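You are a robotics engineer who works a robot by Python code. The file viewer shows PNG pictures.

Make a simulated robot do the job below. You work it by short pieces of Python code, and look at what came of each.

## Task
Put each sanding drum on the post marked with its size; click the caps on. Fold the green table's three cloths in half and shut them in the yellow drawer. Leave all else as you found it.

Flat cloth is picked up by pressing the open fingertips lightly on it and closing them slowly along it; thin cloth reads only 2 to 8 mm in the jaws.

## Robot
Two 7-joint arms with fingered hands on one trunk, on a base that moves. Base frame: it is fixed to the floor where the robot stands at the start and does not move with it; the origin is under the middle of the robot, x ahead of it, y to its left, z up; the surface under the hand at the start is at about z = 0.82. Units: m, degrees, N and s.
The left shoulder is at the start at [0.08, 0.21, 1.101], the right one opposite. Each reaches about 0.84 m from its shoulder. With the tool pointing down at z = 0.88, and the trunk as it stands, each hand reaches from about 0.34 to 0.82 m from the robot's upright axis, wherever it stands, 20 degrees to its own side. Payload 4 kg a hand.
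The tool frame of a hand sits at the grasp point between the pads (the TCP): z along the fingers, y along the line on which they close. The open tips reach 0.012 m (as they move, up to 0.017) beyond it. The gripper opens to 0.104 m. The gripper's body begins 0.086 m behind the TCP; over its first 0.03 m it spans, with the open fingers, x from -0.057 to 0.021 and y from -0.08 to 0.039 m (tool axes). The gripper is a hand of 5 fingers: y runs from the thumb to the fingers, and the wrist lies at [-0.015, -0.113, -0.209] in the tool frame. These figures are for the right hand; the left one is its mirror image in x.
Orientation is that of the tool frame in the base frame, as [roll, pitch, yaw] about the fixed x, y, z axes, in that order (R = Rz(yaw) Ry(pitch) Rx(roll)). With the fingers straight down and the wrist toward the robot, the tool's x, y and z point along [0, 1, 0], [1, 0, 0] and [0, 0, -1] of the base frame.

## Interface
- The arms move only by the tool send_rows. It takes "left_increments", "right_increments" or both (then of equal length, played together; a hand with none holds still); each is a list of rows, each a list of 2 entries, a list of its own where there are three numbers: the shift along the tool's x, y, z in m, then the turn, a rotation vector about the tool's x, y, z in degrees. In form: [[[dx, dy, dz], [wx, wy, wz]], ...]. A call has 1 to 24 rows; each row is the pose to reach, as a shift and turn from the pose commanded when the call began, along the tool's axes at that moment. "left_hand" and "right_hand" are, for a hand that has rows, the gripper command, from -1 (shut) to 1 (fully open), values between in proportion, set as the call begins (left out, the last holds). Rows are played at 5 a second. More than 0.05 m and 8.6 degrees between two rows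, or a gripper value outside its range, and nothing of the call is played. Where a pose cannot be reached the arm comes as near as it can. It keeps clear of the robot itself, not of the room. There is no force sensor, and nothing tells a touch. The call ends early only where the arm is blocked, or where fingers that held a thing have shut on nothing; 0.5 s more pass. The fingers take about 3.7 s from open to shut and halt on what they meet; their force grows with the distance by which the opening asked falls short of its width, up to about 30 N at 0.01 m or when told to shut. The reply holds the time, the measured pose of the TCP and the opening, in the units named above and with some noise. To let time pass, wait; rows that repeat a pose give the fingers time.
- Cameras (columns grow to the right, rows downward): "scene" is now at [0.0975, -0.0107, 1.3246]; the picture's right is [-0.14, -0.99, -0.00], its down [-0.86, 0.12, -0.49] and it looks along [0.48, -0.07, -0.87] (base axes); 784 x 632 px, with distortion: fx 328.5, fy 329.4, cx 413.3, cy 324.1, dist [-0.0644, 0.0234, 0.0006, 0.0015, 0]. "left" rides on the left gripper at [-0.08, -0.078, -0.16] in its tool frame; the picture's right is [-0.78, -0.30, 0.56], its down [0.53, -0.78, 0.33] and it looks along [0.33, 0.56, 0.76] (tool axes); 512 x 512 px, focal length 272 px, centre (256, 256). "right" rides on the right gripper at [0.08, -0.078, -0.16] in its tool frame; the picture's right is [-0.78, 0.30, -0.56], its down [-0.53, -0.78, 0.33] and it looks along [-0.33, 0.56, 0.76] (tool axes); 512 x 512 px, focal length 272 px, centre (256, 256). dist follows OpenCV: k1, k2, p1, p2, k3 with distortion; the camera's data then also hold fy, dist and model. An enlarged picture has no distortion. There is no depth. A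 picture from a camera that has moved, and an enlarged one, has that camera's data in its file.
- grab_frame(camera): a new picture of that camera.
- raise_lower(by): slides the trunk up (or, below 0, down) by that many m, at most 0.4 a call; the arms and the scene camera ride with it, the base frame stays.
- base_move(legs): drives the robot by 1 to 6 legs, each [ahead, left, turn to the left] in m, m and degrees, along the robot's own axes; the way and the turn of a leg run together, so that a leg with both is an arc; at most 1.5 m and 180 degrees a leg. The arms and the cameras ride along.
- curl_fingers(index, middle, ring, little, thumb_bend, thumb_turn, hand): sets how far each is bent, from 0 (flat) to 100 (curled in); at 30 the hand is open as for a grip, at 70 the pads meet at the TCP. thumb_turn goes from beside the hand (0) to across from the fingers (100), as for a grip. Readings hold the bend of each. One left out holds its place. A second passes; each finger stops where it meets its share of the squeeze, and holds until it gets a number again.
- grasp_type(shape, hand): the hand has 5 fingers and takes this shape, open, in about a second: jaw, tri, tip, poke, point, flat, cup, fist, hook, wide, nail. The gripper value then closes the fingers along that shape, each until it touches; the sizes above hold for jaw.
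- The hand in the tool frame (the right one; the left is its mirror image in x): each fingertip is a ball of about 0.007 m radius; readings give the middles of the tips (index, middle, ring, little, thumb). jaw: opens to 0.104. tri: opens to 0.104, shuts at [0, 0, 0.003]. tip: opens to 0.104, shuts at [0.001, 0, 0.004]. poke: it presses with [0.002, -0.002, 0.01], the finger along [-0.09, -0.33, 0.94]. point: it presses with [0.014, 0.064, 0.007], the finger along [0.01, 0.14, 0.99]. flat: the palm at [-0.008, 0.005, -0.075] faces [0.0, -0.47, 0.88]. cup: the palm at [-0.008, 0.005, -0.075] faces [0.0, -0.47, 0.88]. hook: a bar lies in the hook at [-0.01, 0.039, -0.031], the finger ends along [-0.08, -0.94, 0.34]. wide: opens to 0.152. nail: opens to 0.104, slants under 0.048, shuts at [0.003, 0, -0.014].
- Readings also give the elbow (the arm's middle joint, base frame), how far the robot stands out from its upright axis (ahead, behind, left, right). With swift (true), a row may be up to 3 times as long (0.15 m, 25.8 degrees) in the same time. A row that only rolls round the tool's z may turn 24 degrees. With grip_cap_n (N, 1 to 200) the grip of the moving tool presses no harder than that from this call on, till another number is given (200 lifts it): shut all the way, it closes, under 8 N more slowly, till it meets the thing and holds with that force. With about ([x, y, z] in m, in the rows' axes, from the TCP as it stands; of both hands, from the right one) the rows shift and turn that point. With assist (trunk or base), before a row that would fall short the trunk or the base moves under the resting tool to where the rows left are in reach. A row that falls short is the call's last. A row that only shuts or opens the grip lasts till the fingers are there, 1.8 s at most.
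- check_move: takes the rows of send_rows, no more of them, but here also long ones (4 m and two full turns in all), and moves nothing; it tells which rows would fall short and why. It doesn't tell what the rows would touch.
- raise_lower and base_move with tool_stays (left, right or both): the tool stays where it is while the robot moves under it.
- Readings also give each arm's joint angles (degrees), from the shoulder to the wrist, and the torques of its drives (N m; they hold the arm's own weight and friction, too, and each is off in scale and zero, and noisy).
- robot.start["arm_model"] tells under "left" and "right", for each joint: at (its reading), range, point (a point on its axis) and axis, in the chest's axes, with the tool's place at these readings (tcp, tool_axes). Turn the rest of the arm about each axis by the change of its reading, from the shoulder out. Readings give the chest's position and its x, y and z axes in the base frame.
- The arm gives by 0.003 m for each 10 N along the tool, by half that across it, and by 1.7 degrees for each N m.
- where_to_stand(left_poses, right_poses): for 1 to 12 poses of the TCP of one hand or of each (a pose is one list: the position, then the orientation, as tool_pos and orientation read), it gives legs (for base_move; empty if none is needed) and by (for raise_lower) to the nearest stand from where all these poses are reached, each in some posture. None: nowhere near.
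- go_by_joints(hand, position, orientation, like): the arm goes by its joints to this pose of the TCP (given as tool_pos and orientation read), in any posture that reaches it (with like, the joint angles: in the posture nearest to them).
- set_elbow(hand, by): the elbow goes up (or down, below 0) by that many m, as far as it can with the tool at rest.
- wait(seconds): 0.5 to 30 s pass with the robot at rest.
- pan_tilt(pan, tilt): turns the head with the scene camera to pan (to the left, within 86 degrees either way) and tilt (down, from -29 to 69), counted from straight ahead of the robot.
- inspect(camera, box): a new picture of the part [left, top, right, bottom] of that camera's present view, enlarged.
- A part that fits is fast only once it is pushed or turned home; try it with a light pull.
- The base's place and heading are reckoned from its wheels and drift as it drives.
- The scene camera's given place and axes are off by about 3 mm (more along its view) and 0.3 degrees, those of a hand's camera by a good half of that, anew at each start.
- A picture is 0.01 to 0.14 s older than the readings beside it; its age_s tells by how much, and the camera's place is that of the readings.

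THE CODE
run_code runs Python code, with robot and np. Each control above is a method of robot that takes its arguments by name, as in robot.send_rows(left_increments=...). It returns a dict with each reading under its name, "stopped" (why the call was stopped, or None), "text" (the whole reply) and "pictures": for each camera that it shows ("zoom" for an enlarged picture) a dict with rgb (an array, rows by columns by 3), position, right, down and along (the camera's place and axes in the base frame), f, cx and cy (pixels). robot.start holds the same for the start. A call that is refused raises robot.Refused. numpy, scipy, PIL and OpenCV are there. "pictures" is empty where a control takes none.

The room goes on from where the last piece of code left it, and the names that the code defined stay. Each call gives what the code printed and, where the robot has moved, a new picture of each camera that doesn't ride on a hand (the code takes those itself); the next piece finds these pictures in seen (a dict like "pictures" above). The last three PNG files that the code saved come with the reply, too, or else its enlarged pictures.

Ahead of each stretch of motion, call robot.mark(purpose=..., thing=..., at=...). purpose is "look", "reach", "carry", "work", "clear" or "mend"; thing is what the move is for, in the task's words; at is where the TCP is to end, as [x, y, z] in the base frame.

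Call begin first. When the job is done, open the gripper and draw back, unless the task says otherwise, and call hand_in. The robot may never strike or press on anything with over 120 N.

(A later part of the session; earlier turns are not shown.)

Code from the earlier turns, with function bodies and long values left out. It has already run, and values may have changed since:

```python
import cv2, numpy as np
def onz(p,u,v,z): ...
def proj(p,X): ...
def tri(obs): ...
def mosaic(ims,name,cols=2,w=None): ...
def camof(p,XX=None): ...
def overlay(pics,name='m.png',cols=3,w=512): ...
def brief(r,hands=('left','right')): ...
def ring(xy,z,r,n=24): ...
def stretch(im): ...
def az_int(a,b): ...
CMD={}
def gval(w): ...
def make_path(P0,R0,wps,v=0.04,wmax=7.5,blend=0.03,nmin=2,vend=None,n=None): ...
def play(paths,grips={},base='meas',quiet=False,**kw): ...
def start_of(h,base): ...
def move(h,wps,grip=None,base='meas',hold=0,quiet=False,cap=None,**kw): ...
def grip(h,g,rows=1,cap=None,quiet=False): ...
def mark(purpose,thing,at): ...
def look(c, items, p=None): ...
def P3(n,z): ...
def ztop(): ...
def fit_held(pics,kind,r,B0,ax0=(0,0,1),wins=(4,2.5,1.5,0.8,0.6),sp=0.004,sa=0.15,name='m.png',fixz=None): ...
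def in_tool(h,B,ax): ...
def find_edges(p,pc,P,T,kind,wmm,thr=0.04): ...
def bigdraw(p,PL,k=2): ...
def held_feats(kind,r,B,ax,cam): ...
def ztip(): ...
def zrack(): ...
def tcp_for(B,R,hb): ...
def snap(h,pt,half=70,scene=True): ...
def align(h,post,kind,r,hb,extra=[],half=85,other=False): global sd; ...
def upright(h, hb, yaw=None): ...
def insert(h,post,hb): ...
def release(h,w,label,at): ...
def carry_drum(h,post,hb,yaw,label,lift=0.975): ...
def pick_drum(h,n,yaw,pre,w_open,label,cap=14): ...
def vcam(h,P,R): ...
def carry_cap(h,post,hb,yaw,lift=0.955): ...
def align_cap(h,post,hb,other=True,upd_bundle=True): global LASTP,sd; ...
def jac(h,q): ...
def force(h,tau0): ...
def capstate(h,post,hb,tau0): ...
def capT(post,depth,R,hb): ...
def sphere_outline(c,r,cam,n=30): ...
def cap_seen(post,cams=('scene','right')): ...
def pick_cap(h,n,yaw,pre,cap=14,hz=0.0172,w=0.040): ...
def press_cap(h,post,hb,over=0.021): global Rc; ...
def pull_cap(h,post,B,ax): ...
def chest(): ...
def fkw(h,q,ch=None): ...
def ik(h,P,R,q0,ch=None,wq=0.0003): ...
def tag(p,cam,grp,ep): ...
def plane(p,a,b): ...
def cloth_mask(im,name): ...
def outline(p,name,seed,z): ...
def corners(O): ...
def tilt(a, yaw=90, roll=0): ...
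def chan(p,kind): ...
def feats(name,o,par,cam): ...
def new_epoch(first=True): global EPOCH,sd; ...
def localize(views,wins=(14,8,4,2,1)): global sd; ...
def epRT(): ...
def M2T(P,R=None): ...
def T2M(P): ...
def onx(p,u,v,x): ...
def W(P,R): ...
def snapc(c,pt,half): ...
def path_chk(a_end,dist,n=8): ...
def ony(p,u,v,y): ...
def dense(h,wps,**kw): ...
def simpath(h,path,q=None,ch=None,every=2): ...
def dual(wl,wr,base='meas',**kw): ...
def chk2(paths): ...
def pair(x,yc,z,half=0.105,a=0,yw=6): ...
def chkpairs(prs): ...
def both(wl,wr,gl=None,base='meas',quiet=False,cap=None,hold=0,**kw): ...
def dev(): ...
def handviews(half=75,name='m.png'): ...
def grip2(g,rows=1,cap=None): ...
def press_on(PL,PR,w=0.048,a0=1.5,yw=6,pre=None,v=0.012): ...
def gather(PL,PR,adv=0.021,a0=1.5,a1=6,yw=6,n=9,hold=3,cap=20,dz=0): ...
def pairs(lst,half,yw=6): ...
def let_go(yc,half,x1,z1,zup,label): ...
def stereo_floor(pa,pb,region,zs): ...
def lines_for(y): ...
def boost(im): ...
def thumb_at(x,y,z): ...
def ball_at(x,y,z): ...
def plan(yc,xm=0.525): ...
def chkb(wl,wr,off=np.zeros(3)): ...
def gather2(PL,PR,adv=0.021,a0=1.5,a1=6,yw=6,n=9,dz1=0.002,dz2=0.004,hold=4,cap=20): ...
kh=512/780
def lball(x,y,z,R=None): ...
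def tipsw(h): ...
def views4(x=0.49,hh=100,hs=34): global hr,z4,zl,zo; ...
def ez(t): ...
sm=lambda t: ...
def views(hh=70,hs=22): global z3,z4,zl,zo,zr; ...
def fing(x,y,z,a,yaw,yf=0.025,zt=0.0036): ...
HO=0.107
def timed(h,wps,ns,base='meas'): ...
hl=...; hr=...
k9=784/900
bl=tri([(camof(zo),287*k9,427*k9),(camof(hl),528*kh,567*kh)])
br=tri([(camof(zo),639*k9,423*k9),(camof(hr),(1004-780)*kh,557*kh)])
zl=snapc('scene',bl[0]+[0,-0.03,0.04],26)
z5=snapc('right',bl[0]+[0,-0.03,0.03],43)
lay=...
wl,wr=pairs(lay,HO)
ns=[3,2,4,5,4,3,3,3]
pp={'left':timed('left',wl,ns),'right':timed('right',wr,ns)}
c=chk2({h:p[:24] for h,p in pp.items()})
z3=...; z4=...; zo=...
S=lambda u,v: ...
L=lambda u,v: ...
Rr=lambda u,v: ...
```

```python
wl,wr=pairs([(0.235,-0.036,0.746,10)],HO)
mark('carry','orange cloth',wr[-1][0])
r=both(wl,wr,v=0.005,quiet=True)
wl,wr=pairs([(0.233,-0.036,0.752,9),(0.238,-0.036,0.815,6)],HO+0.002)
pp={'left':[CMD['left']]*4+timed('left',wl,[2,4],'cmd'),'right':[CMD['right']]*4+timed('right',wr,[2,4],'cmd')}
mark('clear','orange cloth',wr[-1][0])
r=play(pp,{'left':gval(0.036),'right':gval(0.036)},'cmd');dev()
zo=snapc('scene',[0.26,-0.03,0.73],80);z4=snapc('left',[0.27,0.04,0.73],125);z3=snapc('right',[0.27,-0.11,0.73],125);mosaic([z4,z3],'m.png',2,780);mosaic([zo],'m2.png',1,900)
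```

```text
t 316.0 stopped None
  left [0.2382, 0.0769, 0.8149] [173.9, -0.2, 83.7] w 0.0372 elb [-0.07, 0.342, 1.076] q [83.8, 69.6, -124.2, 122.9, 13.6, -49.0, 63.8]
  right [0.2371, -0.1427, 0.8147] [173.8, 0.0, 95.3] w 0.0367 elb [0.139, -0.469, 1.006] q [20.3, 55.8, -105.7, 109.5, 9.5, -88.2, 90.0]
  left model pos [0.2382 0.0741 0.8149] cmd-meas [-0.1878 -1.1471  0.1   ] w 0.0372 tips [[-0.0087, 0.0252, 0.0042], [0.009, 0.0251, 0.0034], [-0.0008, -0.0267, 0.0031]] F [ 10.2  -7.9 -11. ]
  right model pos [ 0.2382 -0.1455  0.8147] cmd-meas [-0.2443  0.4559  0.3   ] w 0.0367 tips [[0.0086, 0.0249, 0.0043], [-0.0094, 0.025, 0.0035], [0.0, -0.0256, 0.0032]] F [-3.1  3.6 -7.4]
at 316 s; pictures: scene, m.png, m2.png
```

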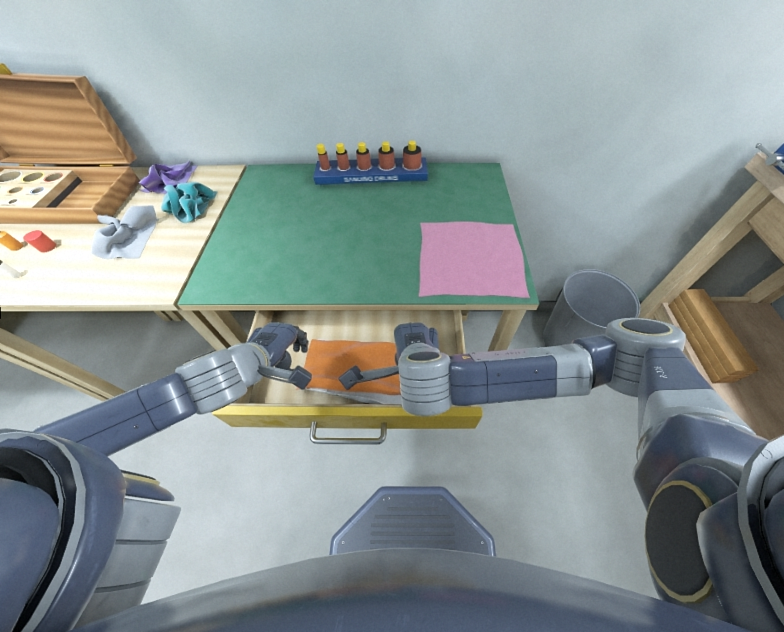

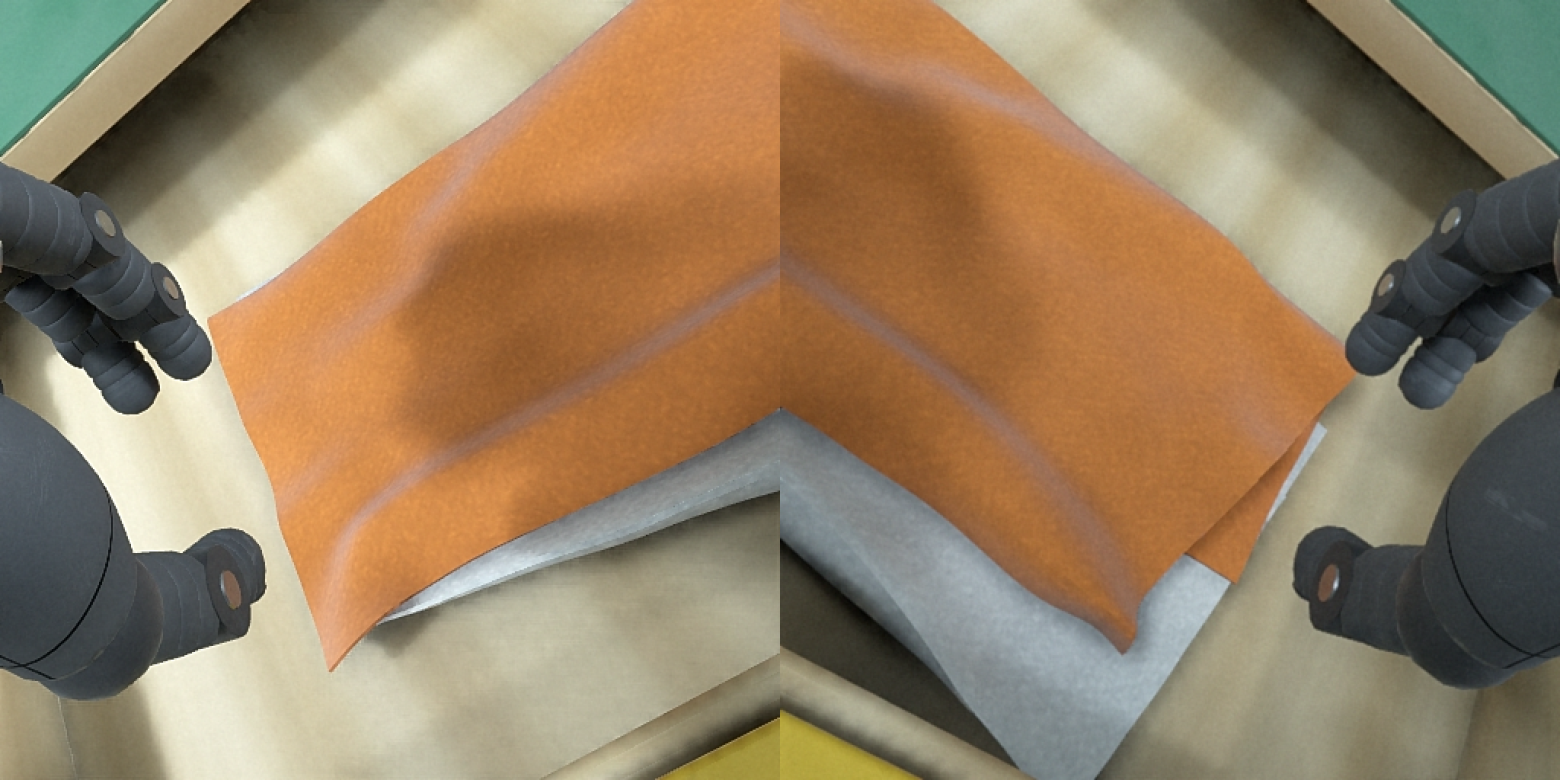

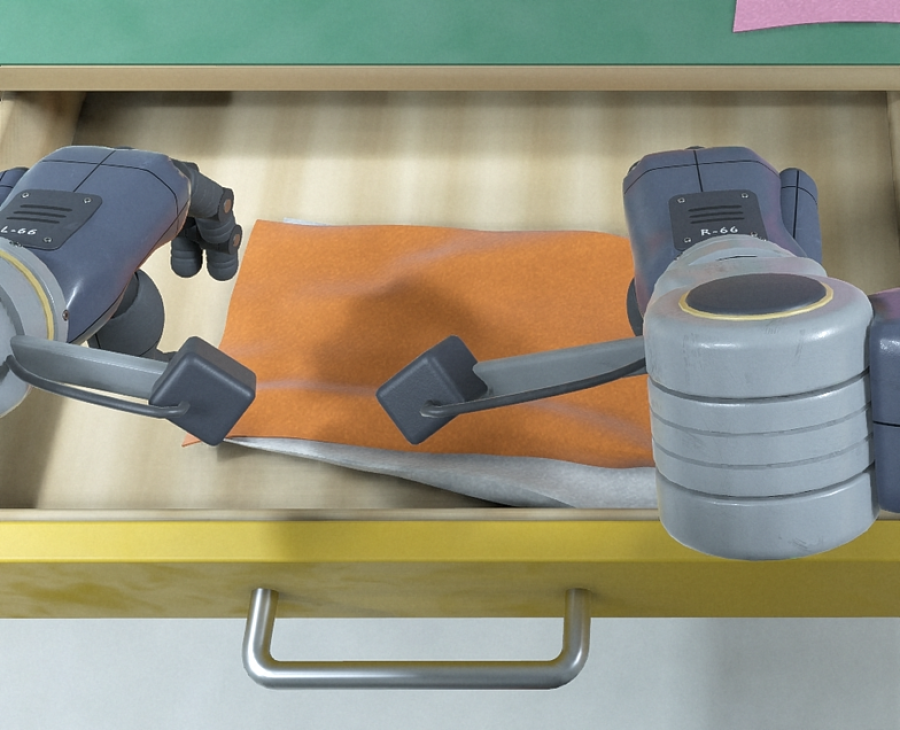

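```python
print('top L',tri([S(183,445),L(331,672)]))
print('top R',onz(*Rr(1125,654),0.728),onz(*Rr(1125,654),0.735),'bottom R',onz(*Rr(1237,583),0.725))
for u,v in[(1188,553),(1255,485),(1312,425),(1355,377),(1040,597),(920,497),(785,410)]: print((u,v),onz(*Rr(u,v),0.728))
for u,v in[(209,320),(265,465),(280,520),(500,545),(650,478),(775,412)]: print((u,v),onz(*L(u,v),0.728))
za=snapc('right',[0.23,-0.15,0.727],55);zb=snapc('left',[0.235,0.085,0.727],55);mosaic([zb,za],'m.png',2,780)
```

```text
top L (array([0.2035, 0.0922, 0.7434]), [0.0006543420013310824, 0.0006543420013310043])
top R [ 0.1984 -0.1384  0.728 ] [ 0.1966 -0.1366  0.735 ] bottom R [ 0.2316 -0.1592  0.725 ]
(1188, 553) [ 0.2301 -0.1406  0.728 ]
(1255, 485) [ 0.2597 -0.1493  0.728 ]
(1312, 425) [ 0.29   -0.1578  0.728 ]
(1355, 377) [ 0.3175 -0.1648  0.728 ]
(1040, 597) [ 0.1999 -0.1113  0.728 ]
(920, 497) [ 0.2056 -0.0726  0.728 ]
(785, 410) [ 0.2068 -0.0359  0.728 ]
(209, 320) [0.3369 0.0824 0.728 ]
(265, 465) [0.2732 0.0879 0.728 ]
(280, 520) [0.2543 0.0915 0.728 ]
(500, 545) [0.213  0.0385 0.728 ]
(650, 478) [ 0.2076 -0.0016  0.728 ]
(775, 412) [ 0.2056 -0.033   0.728 ]
at 316 s; pictures: m.png
```

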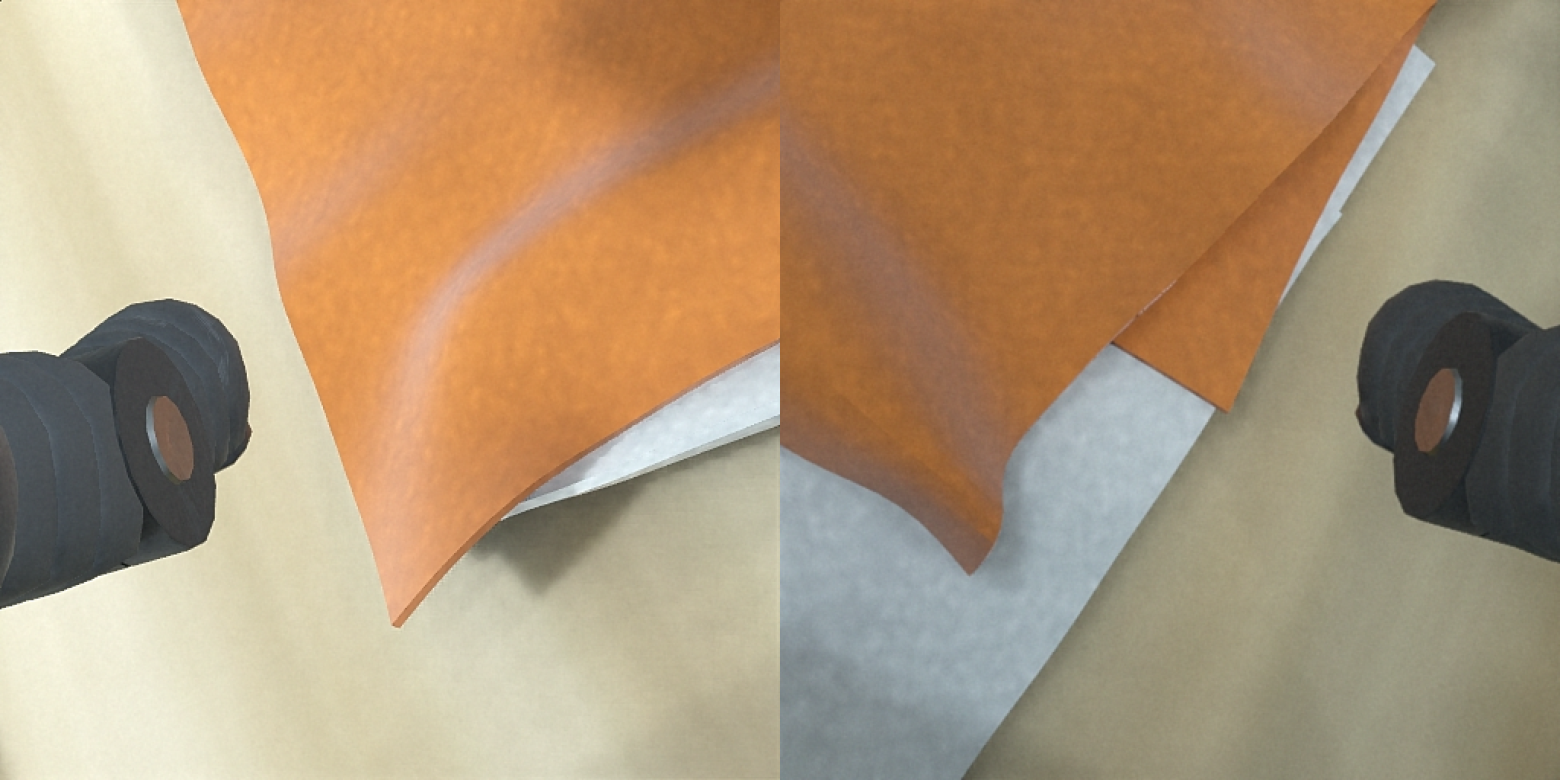

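```python
hl=snapc('left',None,None);hr=snapc('right',None,None)
print(proj(camof(hl),np.array([0.2,-0.138,0.73])),proj(camof(hr),np.array([0.2035,0.092,0.743])))
zs=snapc('scene',[0.21,0.07,0.735],20)
mosaic([hl,hr],'m.png',2,780);mosaic([zs],'m2.png',1,780)
```

```text
[[618.8647 200.6984]] [[-152.4167  161.606 ]]
at 316 s; pictures: m.png, m2.png
```

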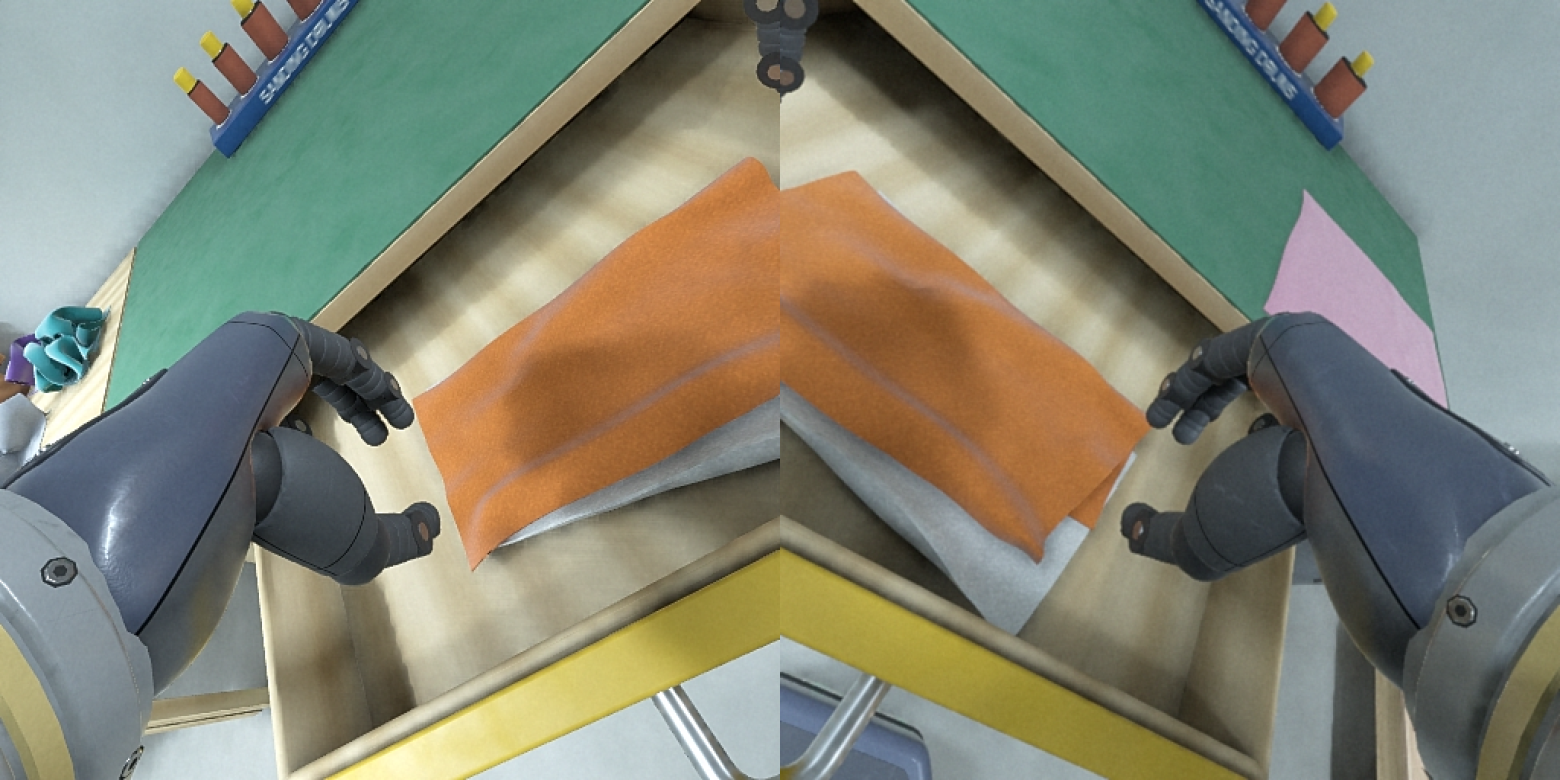

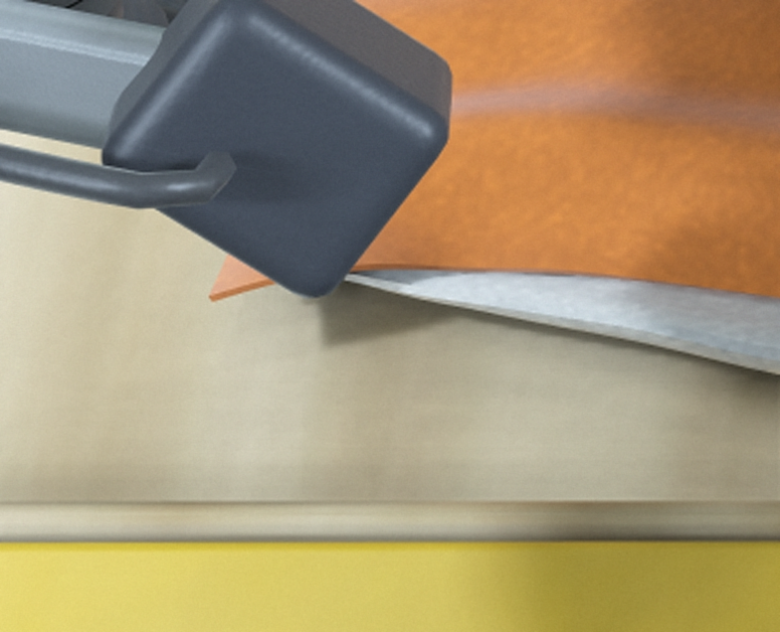

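```python
zp=snapc('scene',[0.45,-0.30,0.82],70)
O=outline(zp,'pink',np.array([0.47,-0.30,0.8222]),0.8222);print(corners(O))
for y0 in(-0.18,-0.19,-0.20,-0.30,-0.39,-0.40,-0.41):
    s=O[(np.abs(O[:,1]-y0)<0.002)&(O[:,0]<0.45)];print(y0,s[:,0].mean().round(4))
for x0 in(0.40,0.42,0.44):
    s=O[(np.abs(O[:,0]-x0)<0.002)];print(x0,s[:,1].max().round(4),s[:,1].min().round(4))
mosaic([zp],'m.png',1,900)
yPL,yPR=-0.192,-0.399
def fp(x,z,a,yf): return fing(x,yPL,z,a,85,yf),fing(x,yPR,z,a,95,yf)
ap=[fp(0.423,0.850,30,0.037),fp(0.423,0.8276,30,0.037),fp(0.381,0.8276,42,0.037),fp(0.370,0.832,44,0.005)]
wl=[W([0.27,0.02,0.865],tilt(12,84))]+[a[0] for a in ap];wr=[W([0.27,-0.20,0.865],tilt(12,96))]+[a[1] for a in ap]
print(chkb(wl,wr))
q=simpath('left',wl,every=1);q=simpath('right',wr,every=1)
```

```text
{'fl': array([ 0.6435, -0.1781]), 'fr': array([ 0.64 , -0.424]), 'nl': array([ 0.3933, -0.1711]), 'nr': array([ 0.3921, -0.4192])}
-0.18 0.3945
-0.19 0.3961
-0.2 0.3977
-0.3 0.3975
-0.39 0.3937
-0.4 0.3927
-0.41 0.3918
0.4 -0.1711 -0.4192
0.42 -0.1729 -0.4189
0.44 -0.1741 -0.4197
['every row is in reach']
   0 [0.27  0.023 0.865] [  71.   65. -114.  126.   12.  -62.   68.] 0.0 elb [-0.012  0.326  1.051]
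   1 [ 0.388 -0.187  0.835] [  15.   55. -101.   88.  -14.  -71.   93.] 0.001 elb [0.148 0.142 1.   ]
   2 [ 0.388 -0.187  0.812] [  15.   53. -102.   85.  -17.  -70.   96.] 0.0 elb [0.143 0.139 0.992]
   3 [ 0.35  -0.187  0.806] [  16.   47. -113.   85.  -36.  -79.  108.] 0.0 elb [0.128 0.136 0.973]
   4 [ 0.363 -0.189  0.831] [  15.   50. -111.   87.  -35.  -79.  106.] 0.0 elb [0.135 0.137 0.981]
   0 [ 0.269 -0.197  0.865] [  34.   63. -107.  118.   10.  -84.   86.] 0.0 elb [ 0.125 -0.528  1.04 ]
   1 [ 0.387 -0.4    0.835] [  72.   65. -118.  100.  -20.  -33.   92.] 0.001 elb [-0.021 -0.629  1.053]
   2 [ 0.387 -0.4    0.812] [  72.   61. -119.   97.  -25.  -31.   93.] 0.0 elb [-0.027 -0.621  1.033]
   3 [ 0.349 -0.399  0.806] [  85.   54. -131.   98.  -66.  -35.  121.] 0.001 elb [-0.083 -0.612  1.006]
   4 [ 0.361 -0.397  0.831] [  83.   55. -128.  100.  -64.  -35.  119.] 0.0 elb [-0.076 -0.615  1.01 ]
at 316 s; pictures: scene, m.png
```

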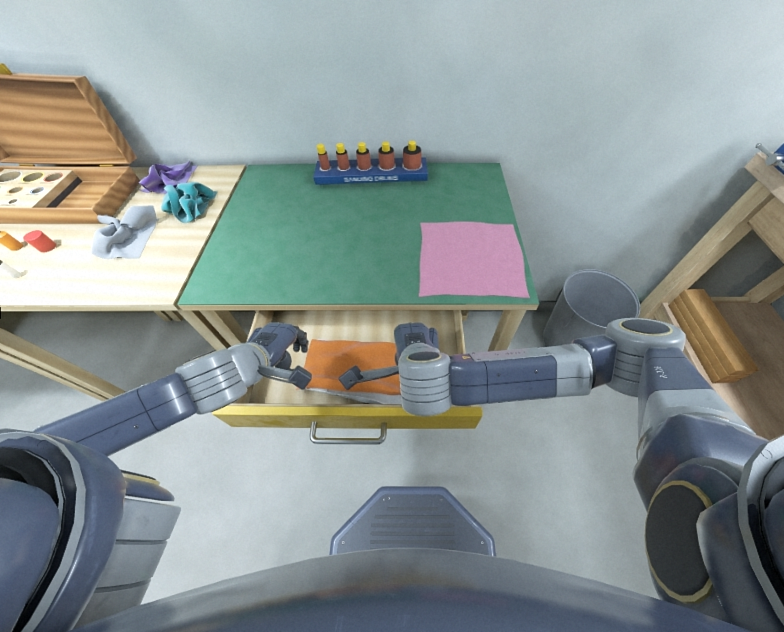

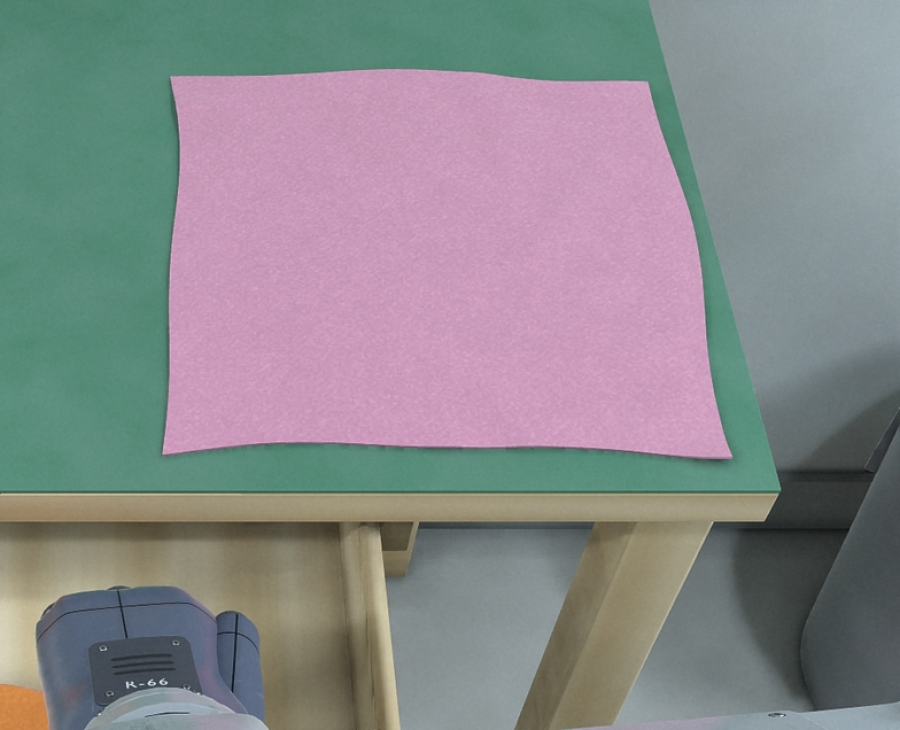

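```python
xs=dict(left=0.4245,right=0.4215)
pp={}
for h,y,yaw,w0 in(('left',yPL,85,W([0.272,0.03,0.862],tilt(11,84))),('right',yPR,95,W([0.272,-0.19,0.862],tilt(11,96)))):
    wps=[w0,fing(xs[h]-0.004,y,0.856,30,yaw,0.037),fing(xs[h],y,0.8276,30,yaw,0.037)]
    pp[h]=timed(h,wps,[4,9,4])
c=chk2(pp);print(c)
for h in pp: print(h,np.array([T2M(P+R@np.array([0,-0.038,0.003]))[[0,2]] for P,R in pp[h][9:]]).round(3).tolist())
if c==['every row is in reach']:
    mark('reach','pink cloth',pp['right'][-1][0])
    r=play(pp,{'left':gval(0.060),'right':gval(0.060)},'meas');dev();print(tipsw('left'),tipsw('right'))
    views(90,26)
```

```text
['every row is in reach']
left [[0.328, 0.833], [0.341, 0.829], [0.35, 0.824], [0.355, 0.819], [0.357, 0.812], [0.358, 0.803], [0.359, 0.794], [0.359, 0.791]]
right [[0.326, 0.833], [0.338, 0.829], [0.348, 0.824], [0.352, 0.819], [0.354, 0.812], [0.355, 0.803], [0.356, 0.794], [0.356, 0.791]]
t 319.9 stopped None
  left [0.3882, -0.1879, 0.8134] [149.9, -0.1, 84.4] w 0.059 elb [0.12, 0.139, 0.968] q [16.9, 46.9, -96.6, 85.1, -21.5, -67.4, 89.4]
  right [0.3852, -0.4012, 0.8132] [150.1, 0.3, 94.7] w 0.059 elb [-0.034, -0.62, 1.026] q [73.8, 59.4, -117.8, 97.9, -23.4, -31.1, 89.0]
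  left model pos [ 0.3896 -0.1899  0.8134] cmd-meas [ 1.2057  0.7956 -1.1823] w 0.059 tips [[-0.0086, 0.0373, 0.0042], [0.0088, 0.0387, 0.0035], [0.0009, -0.0385, 0.0028]] F [-5.6  2.7 -3.8]
  right model pos [ 0.3877 -0.4032  0.8132] cmd-meas [ 0.0763  1.2153 -0.9823] w 0.059 tips [[0.0096, 0.0371, 0.0044], [-0.0075, 0.0365, 0.0029], [-0.0008, -0.0389, 0.0036]] F [12.8  5.1 -9.9]
[[ 0.423  -0.2016  0.8285]
 [ 0.4255 -0.1844  0.8298]
 [ 0.3579 -0.186   0.7917]] [[ 0.4211 -0.3905  0.8278]
 [ 0.4213 -0.4077  0.8289]
 [ 0.356  -0.4069  0.7907]]
at 320 s; pictures: scene, m.png
```

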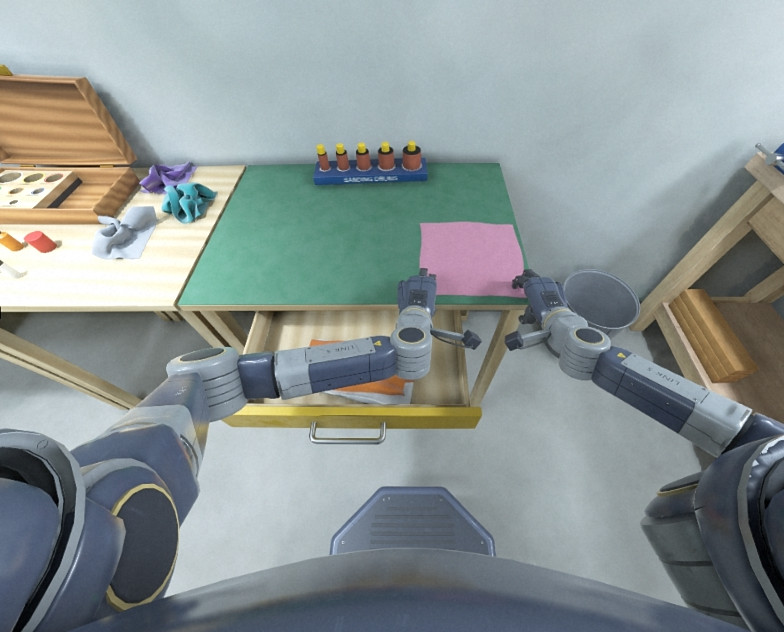

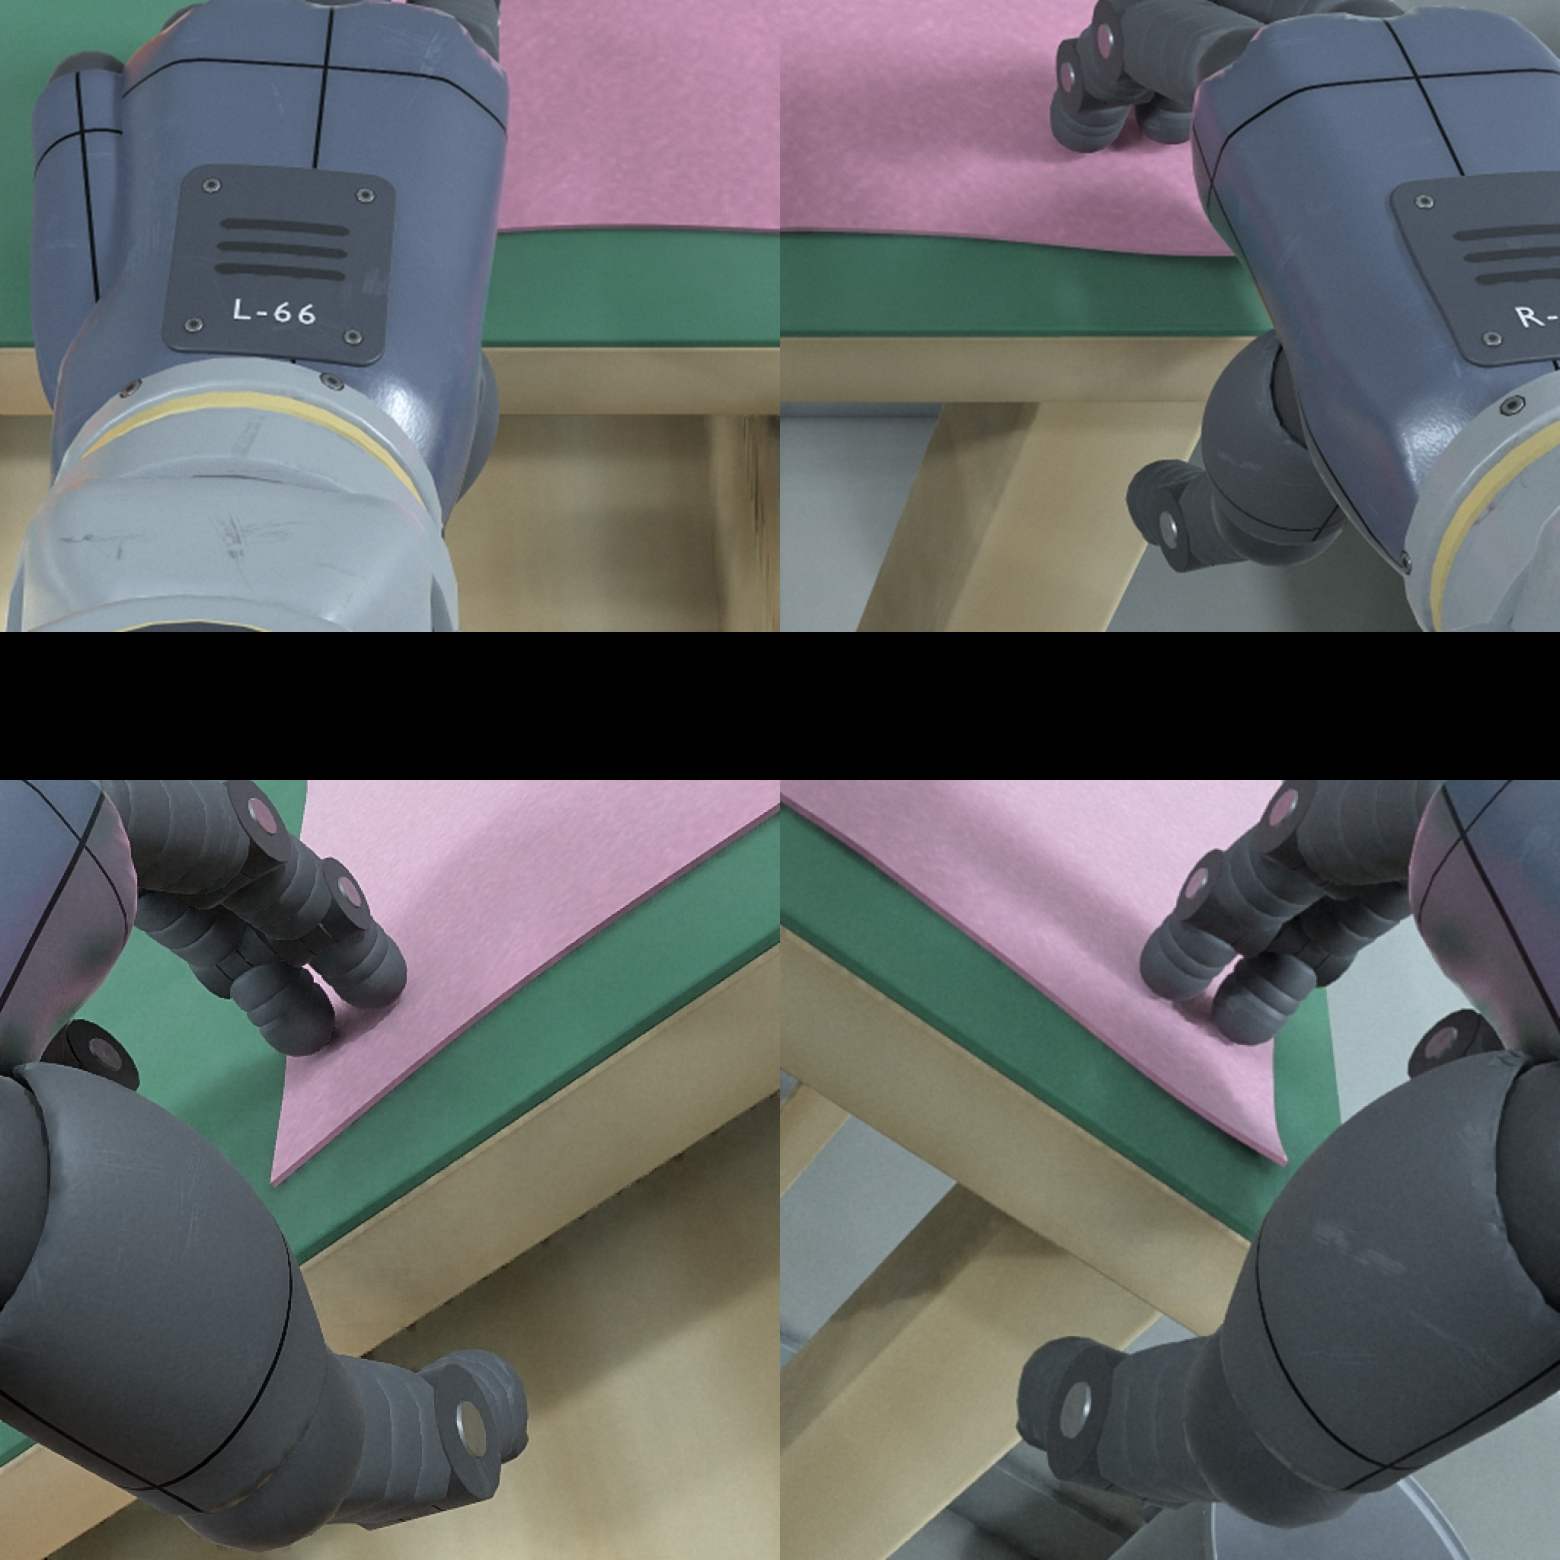

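```python
pp={}
for h,y,yaw in(('left',yPL,85),('right',yPR,95)):
    tt=np.array([0.06,0.2,0.37,0.54,0.71,0.86,0.96,1])
    pp[h]=[fing(xs[h]+(0.3805-xs[h])*t,y,0.8268,30+13*t,yaw,0.037) for t in tt]
mark('work','pink cloth',pp['right'][-1][0])
r=play(pp,{},'cmd',True);print(r['stopped']);dev();print(tipsw('left'),tipsw('right'))
views(90,26)
```

```text
None
  left model pos [ 0.3509 -0.1901  0.8052] cmd-meas [ 0.2155  0.629  -1.0011] w 0.0593 tips [[-0.0093, 0.0365, 0.0043], [0.0088, 0.0387, 0.0035], [0.0009, -0.0385, 0.0028]] F [-14.    5.4  -2.8]
  right model pos [ 0.3526 -0.4025  0.8053] cmd-meas [-1.51    0.8871 -1.1011] w 0.0606 tips [[0.0096, 0.0371, 0.0044], [-0.0085, 0.0366, 0.0043], [-0.0011, -0.039, 0.0032]] F [23.4  9.8 -6.1]
[[ 0.3796 -0.2018  0.827 ]
 [ 0.3822 -0.1839  0.8291]
 [ 0.3249 -0.1869  0.7768]] [[ 0.3819 -0.3903  0.8273]
 [ 0.383  -0.4084  0.8271]
 [ 0.3264 -0.4058  0.7764]]
at 322 s; pictures: scene, m.png
```

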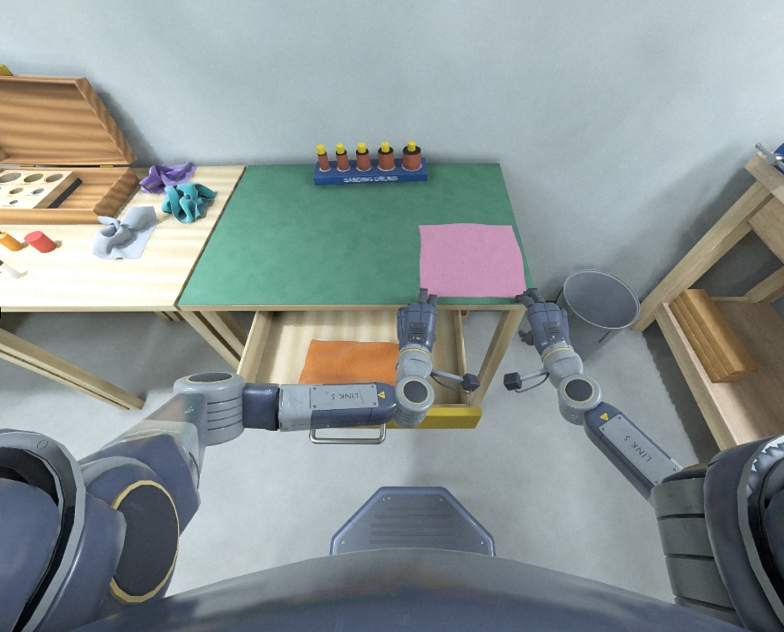

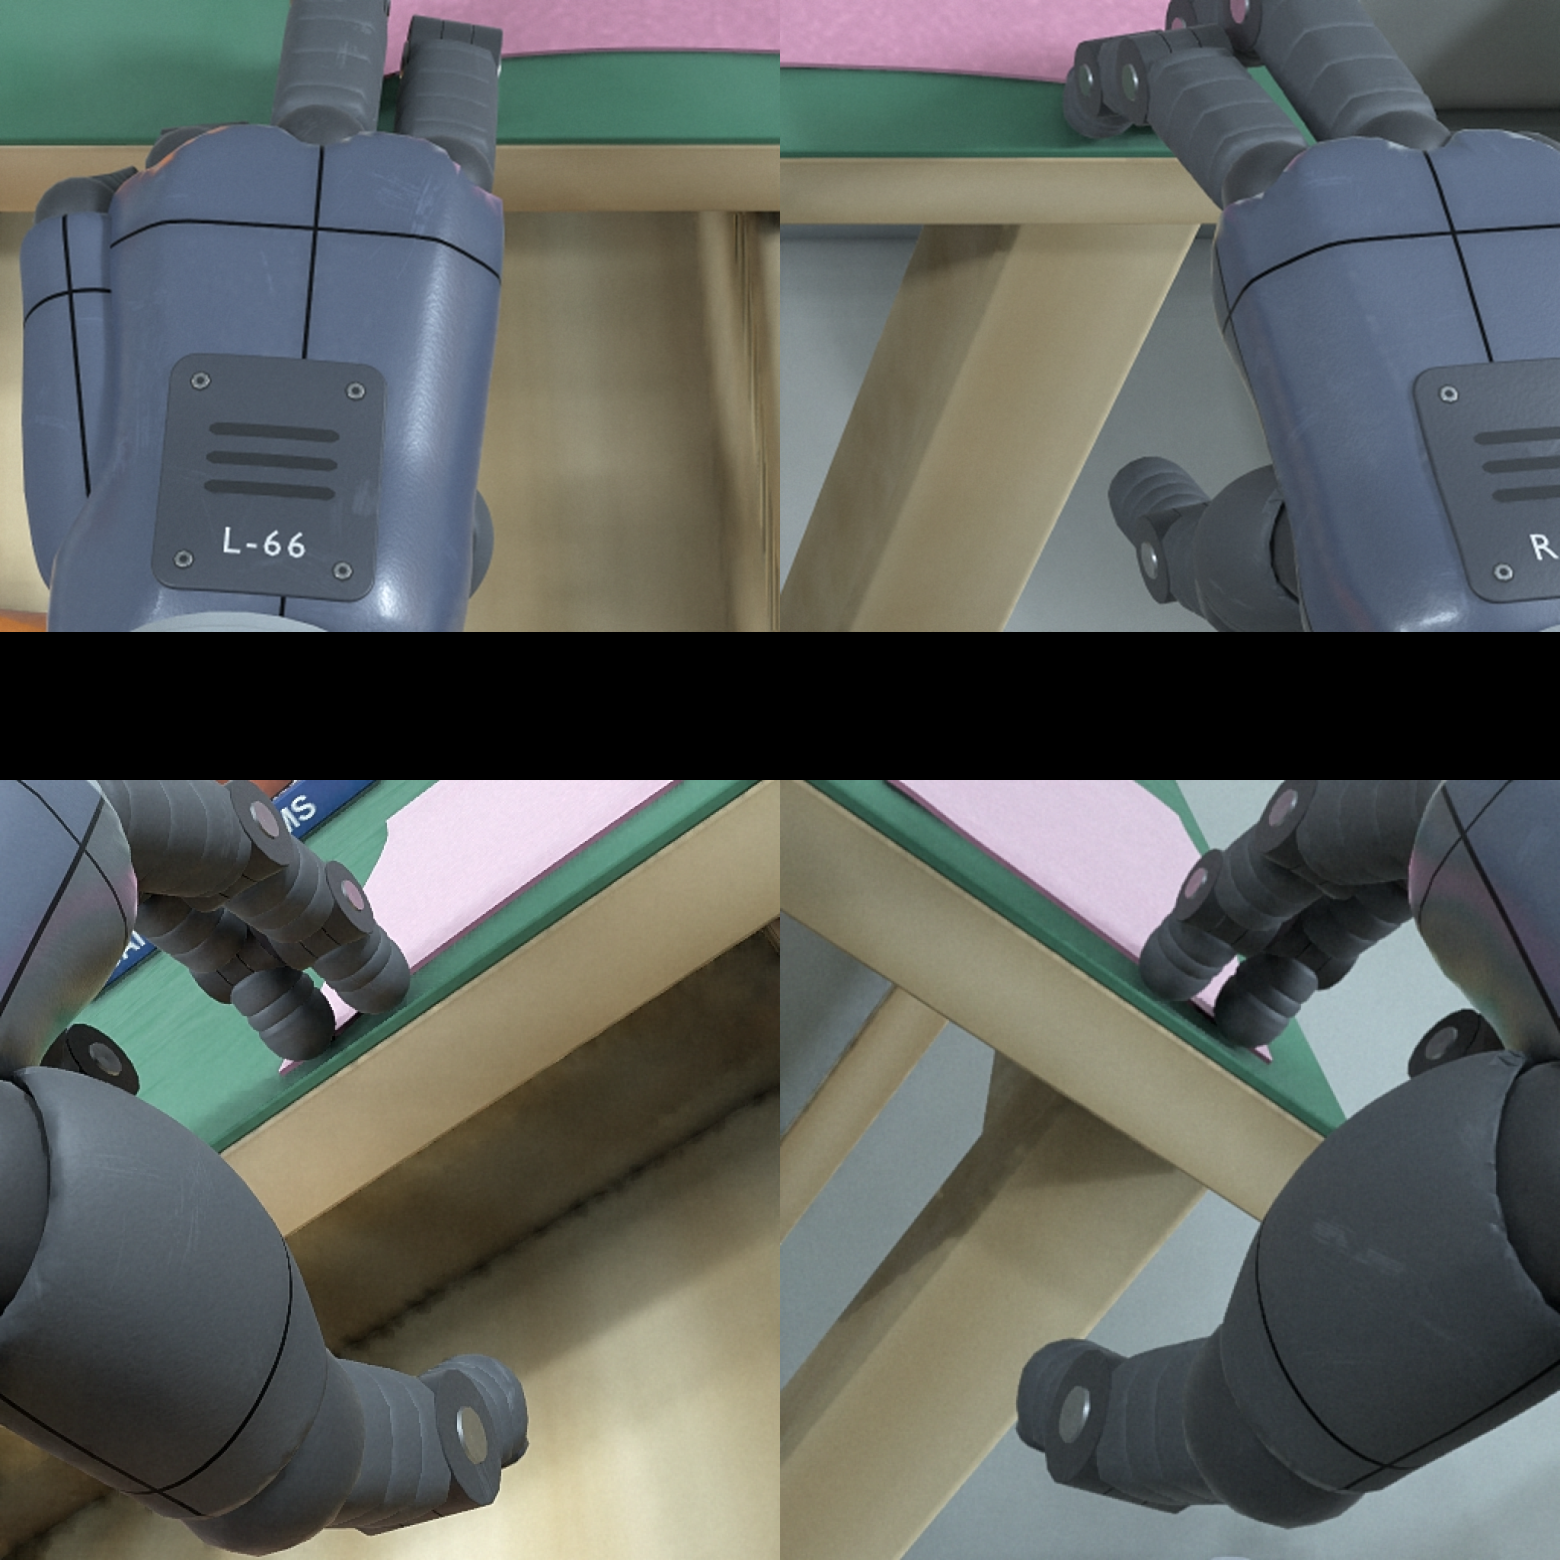

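```python
xs=dict(left=0.4225,right=0.4205)
pp={}
for h,y,yaw in(('left',yPL,85),('right',yPR,95)):
    x0=xs[h]
    seq=[(0.382,0.833,42),(0.390,0.839,40),(0.403,0.840,37),(x0-0.006,0.838,34.5),(x0-0.001,0.832,33),(x0,0.8265,32),(x0,0.8238,32),(x0-0.003,0.8236,32.5),(x0-0.009,0.8236,33.5),(x0-0.015,0.8236,35),(x0-0.019,0.8236,36)]
    pp[h]=[fing(x,y,z,a,yaw,0.037) for x,z,a in seq]
    print(max(T2M(P+R@np.array([0,-0.039,0.003]))[0] for P,R in pp[h]))
mark('mend','pink cloth',pp['right'][-1][0])
r=play(pp,{},'cmd',True);print(r['stopped']);dev();print(tipsw('left'),tipsw('right'))
views(90,26)
```

```text
0.3579768610421774
0.3559768610421774
None
  left model pos [ 0.3735 -0.1897  0.8082] cmd-meas [-1.9084  0.5413 -3.4356] w 0.0624 tips [[-0.0077, 0.0394, 0.0037], [0.0083, 0.0396, 0.0039], [0.0009, -0.0385, 0.0028]] F [-15.4   6.7  -5.7]
  right model pos [ 0.3722 -0.4033  0.8086] cmd-meas [-2.6361  1.5682 -3.8356] w 0.0632 tips [[0.0086, 0.0379, 0.0044], [-0.0075, 0.039, 0.0037], [-0.0011, -0.039, 0.0032]] F [  8.    7.3 -11.6]
[[ 0.4067 -0.2001  0.8286]
 [ 0.4083 -0.1842  0.8285]
 [ 0.3443 -0.1865  0.7831]] [[ 0.4045 -0.3919  0.8274]
 [ 0.4064 -0.4079  0.8287]
 [ 0.3428 -0.4071  0.783 ]]
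at 325 s; pictures: scene, m.png
```

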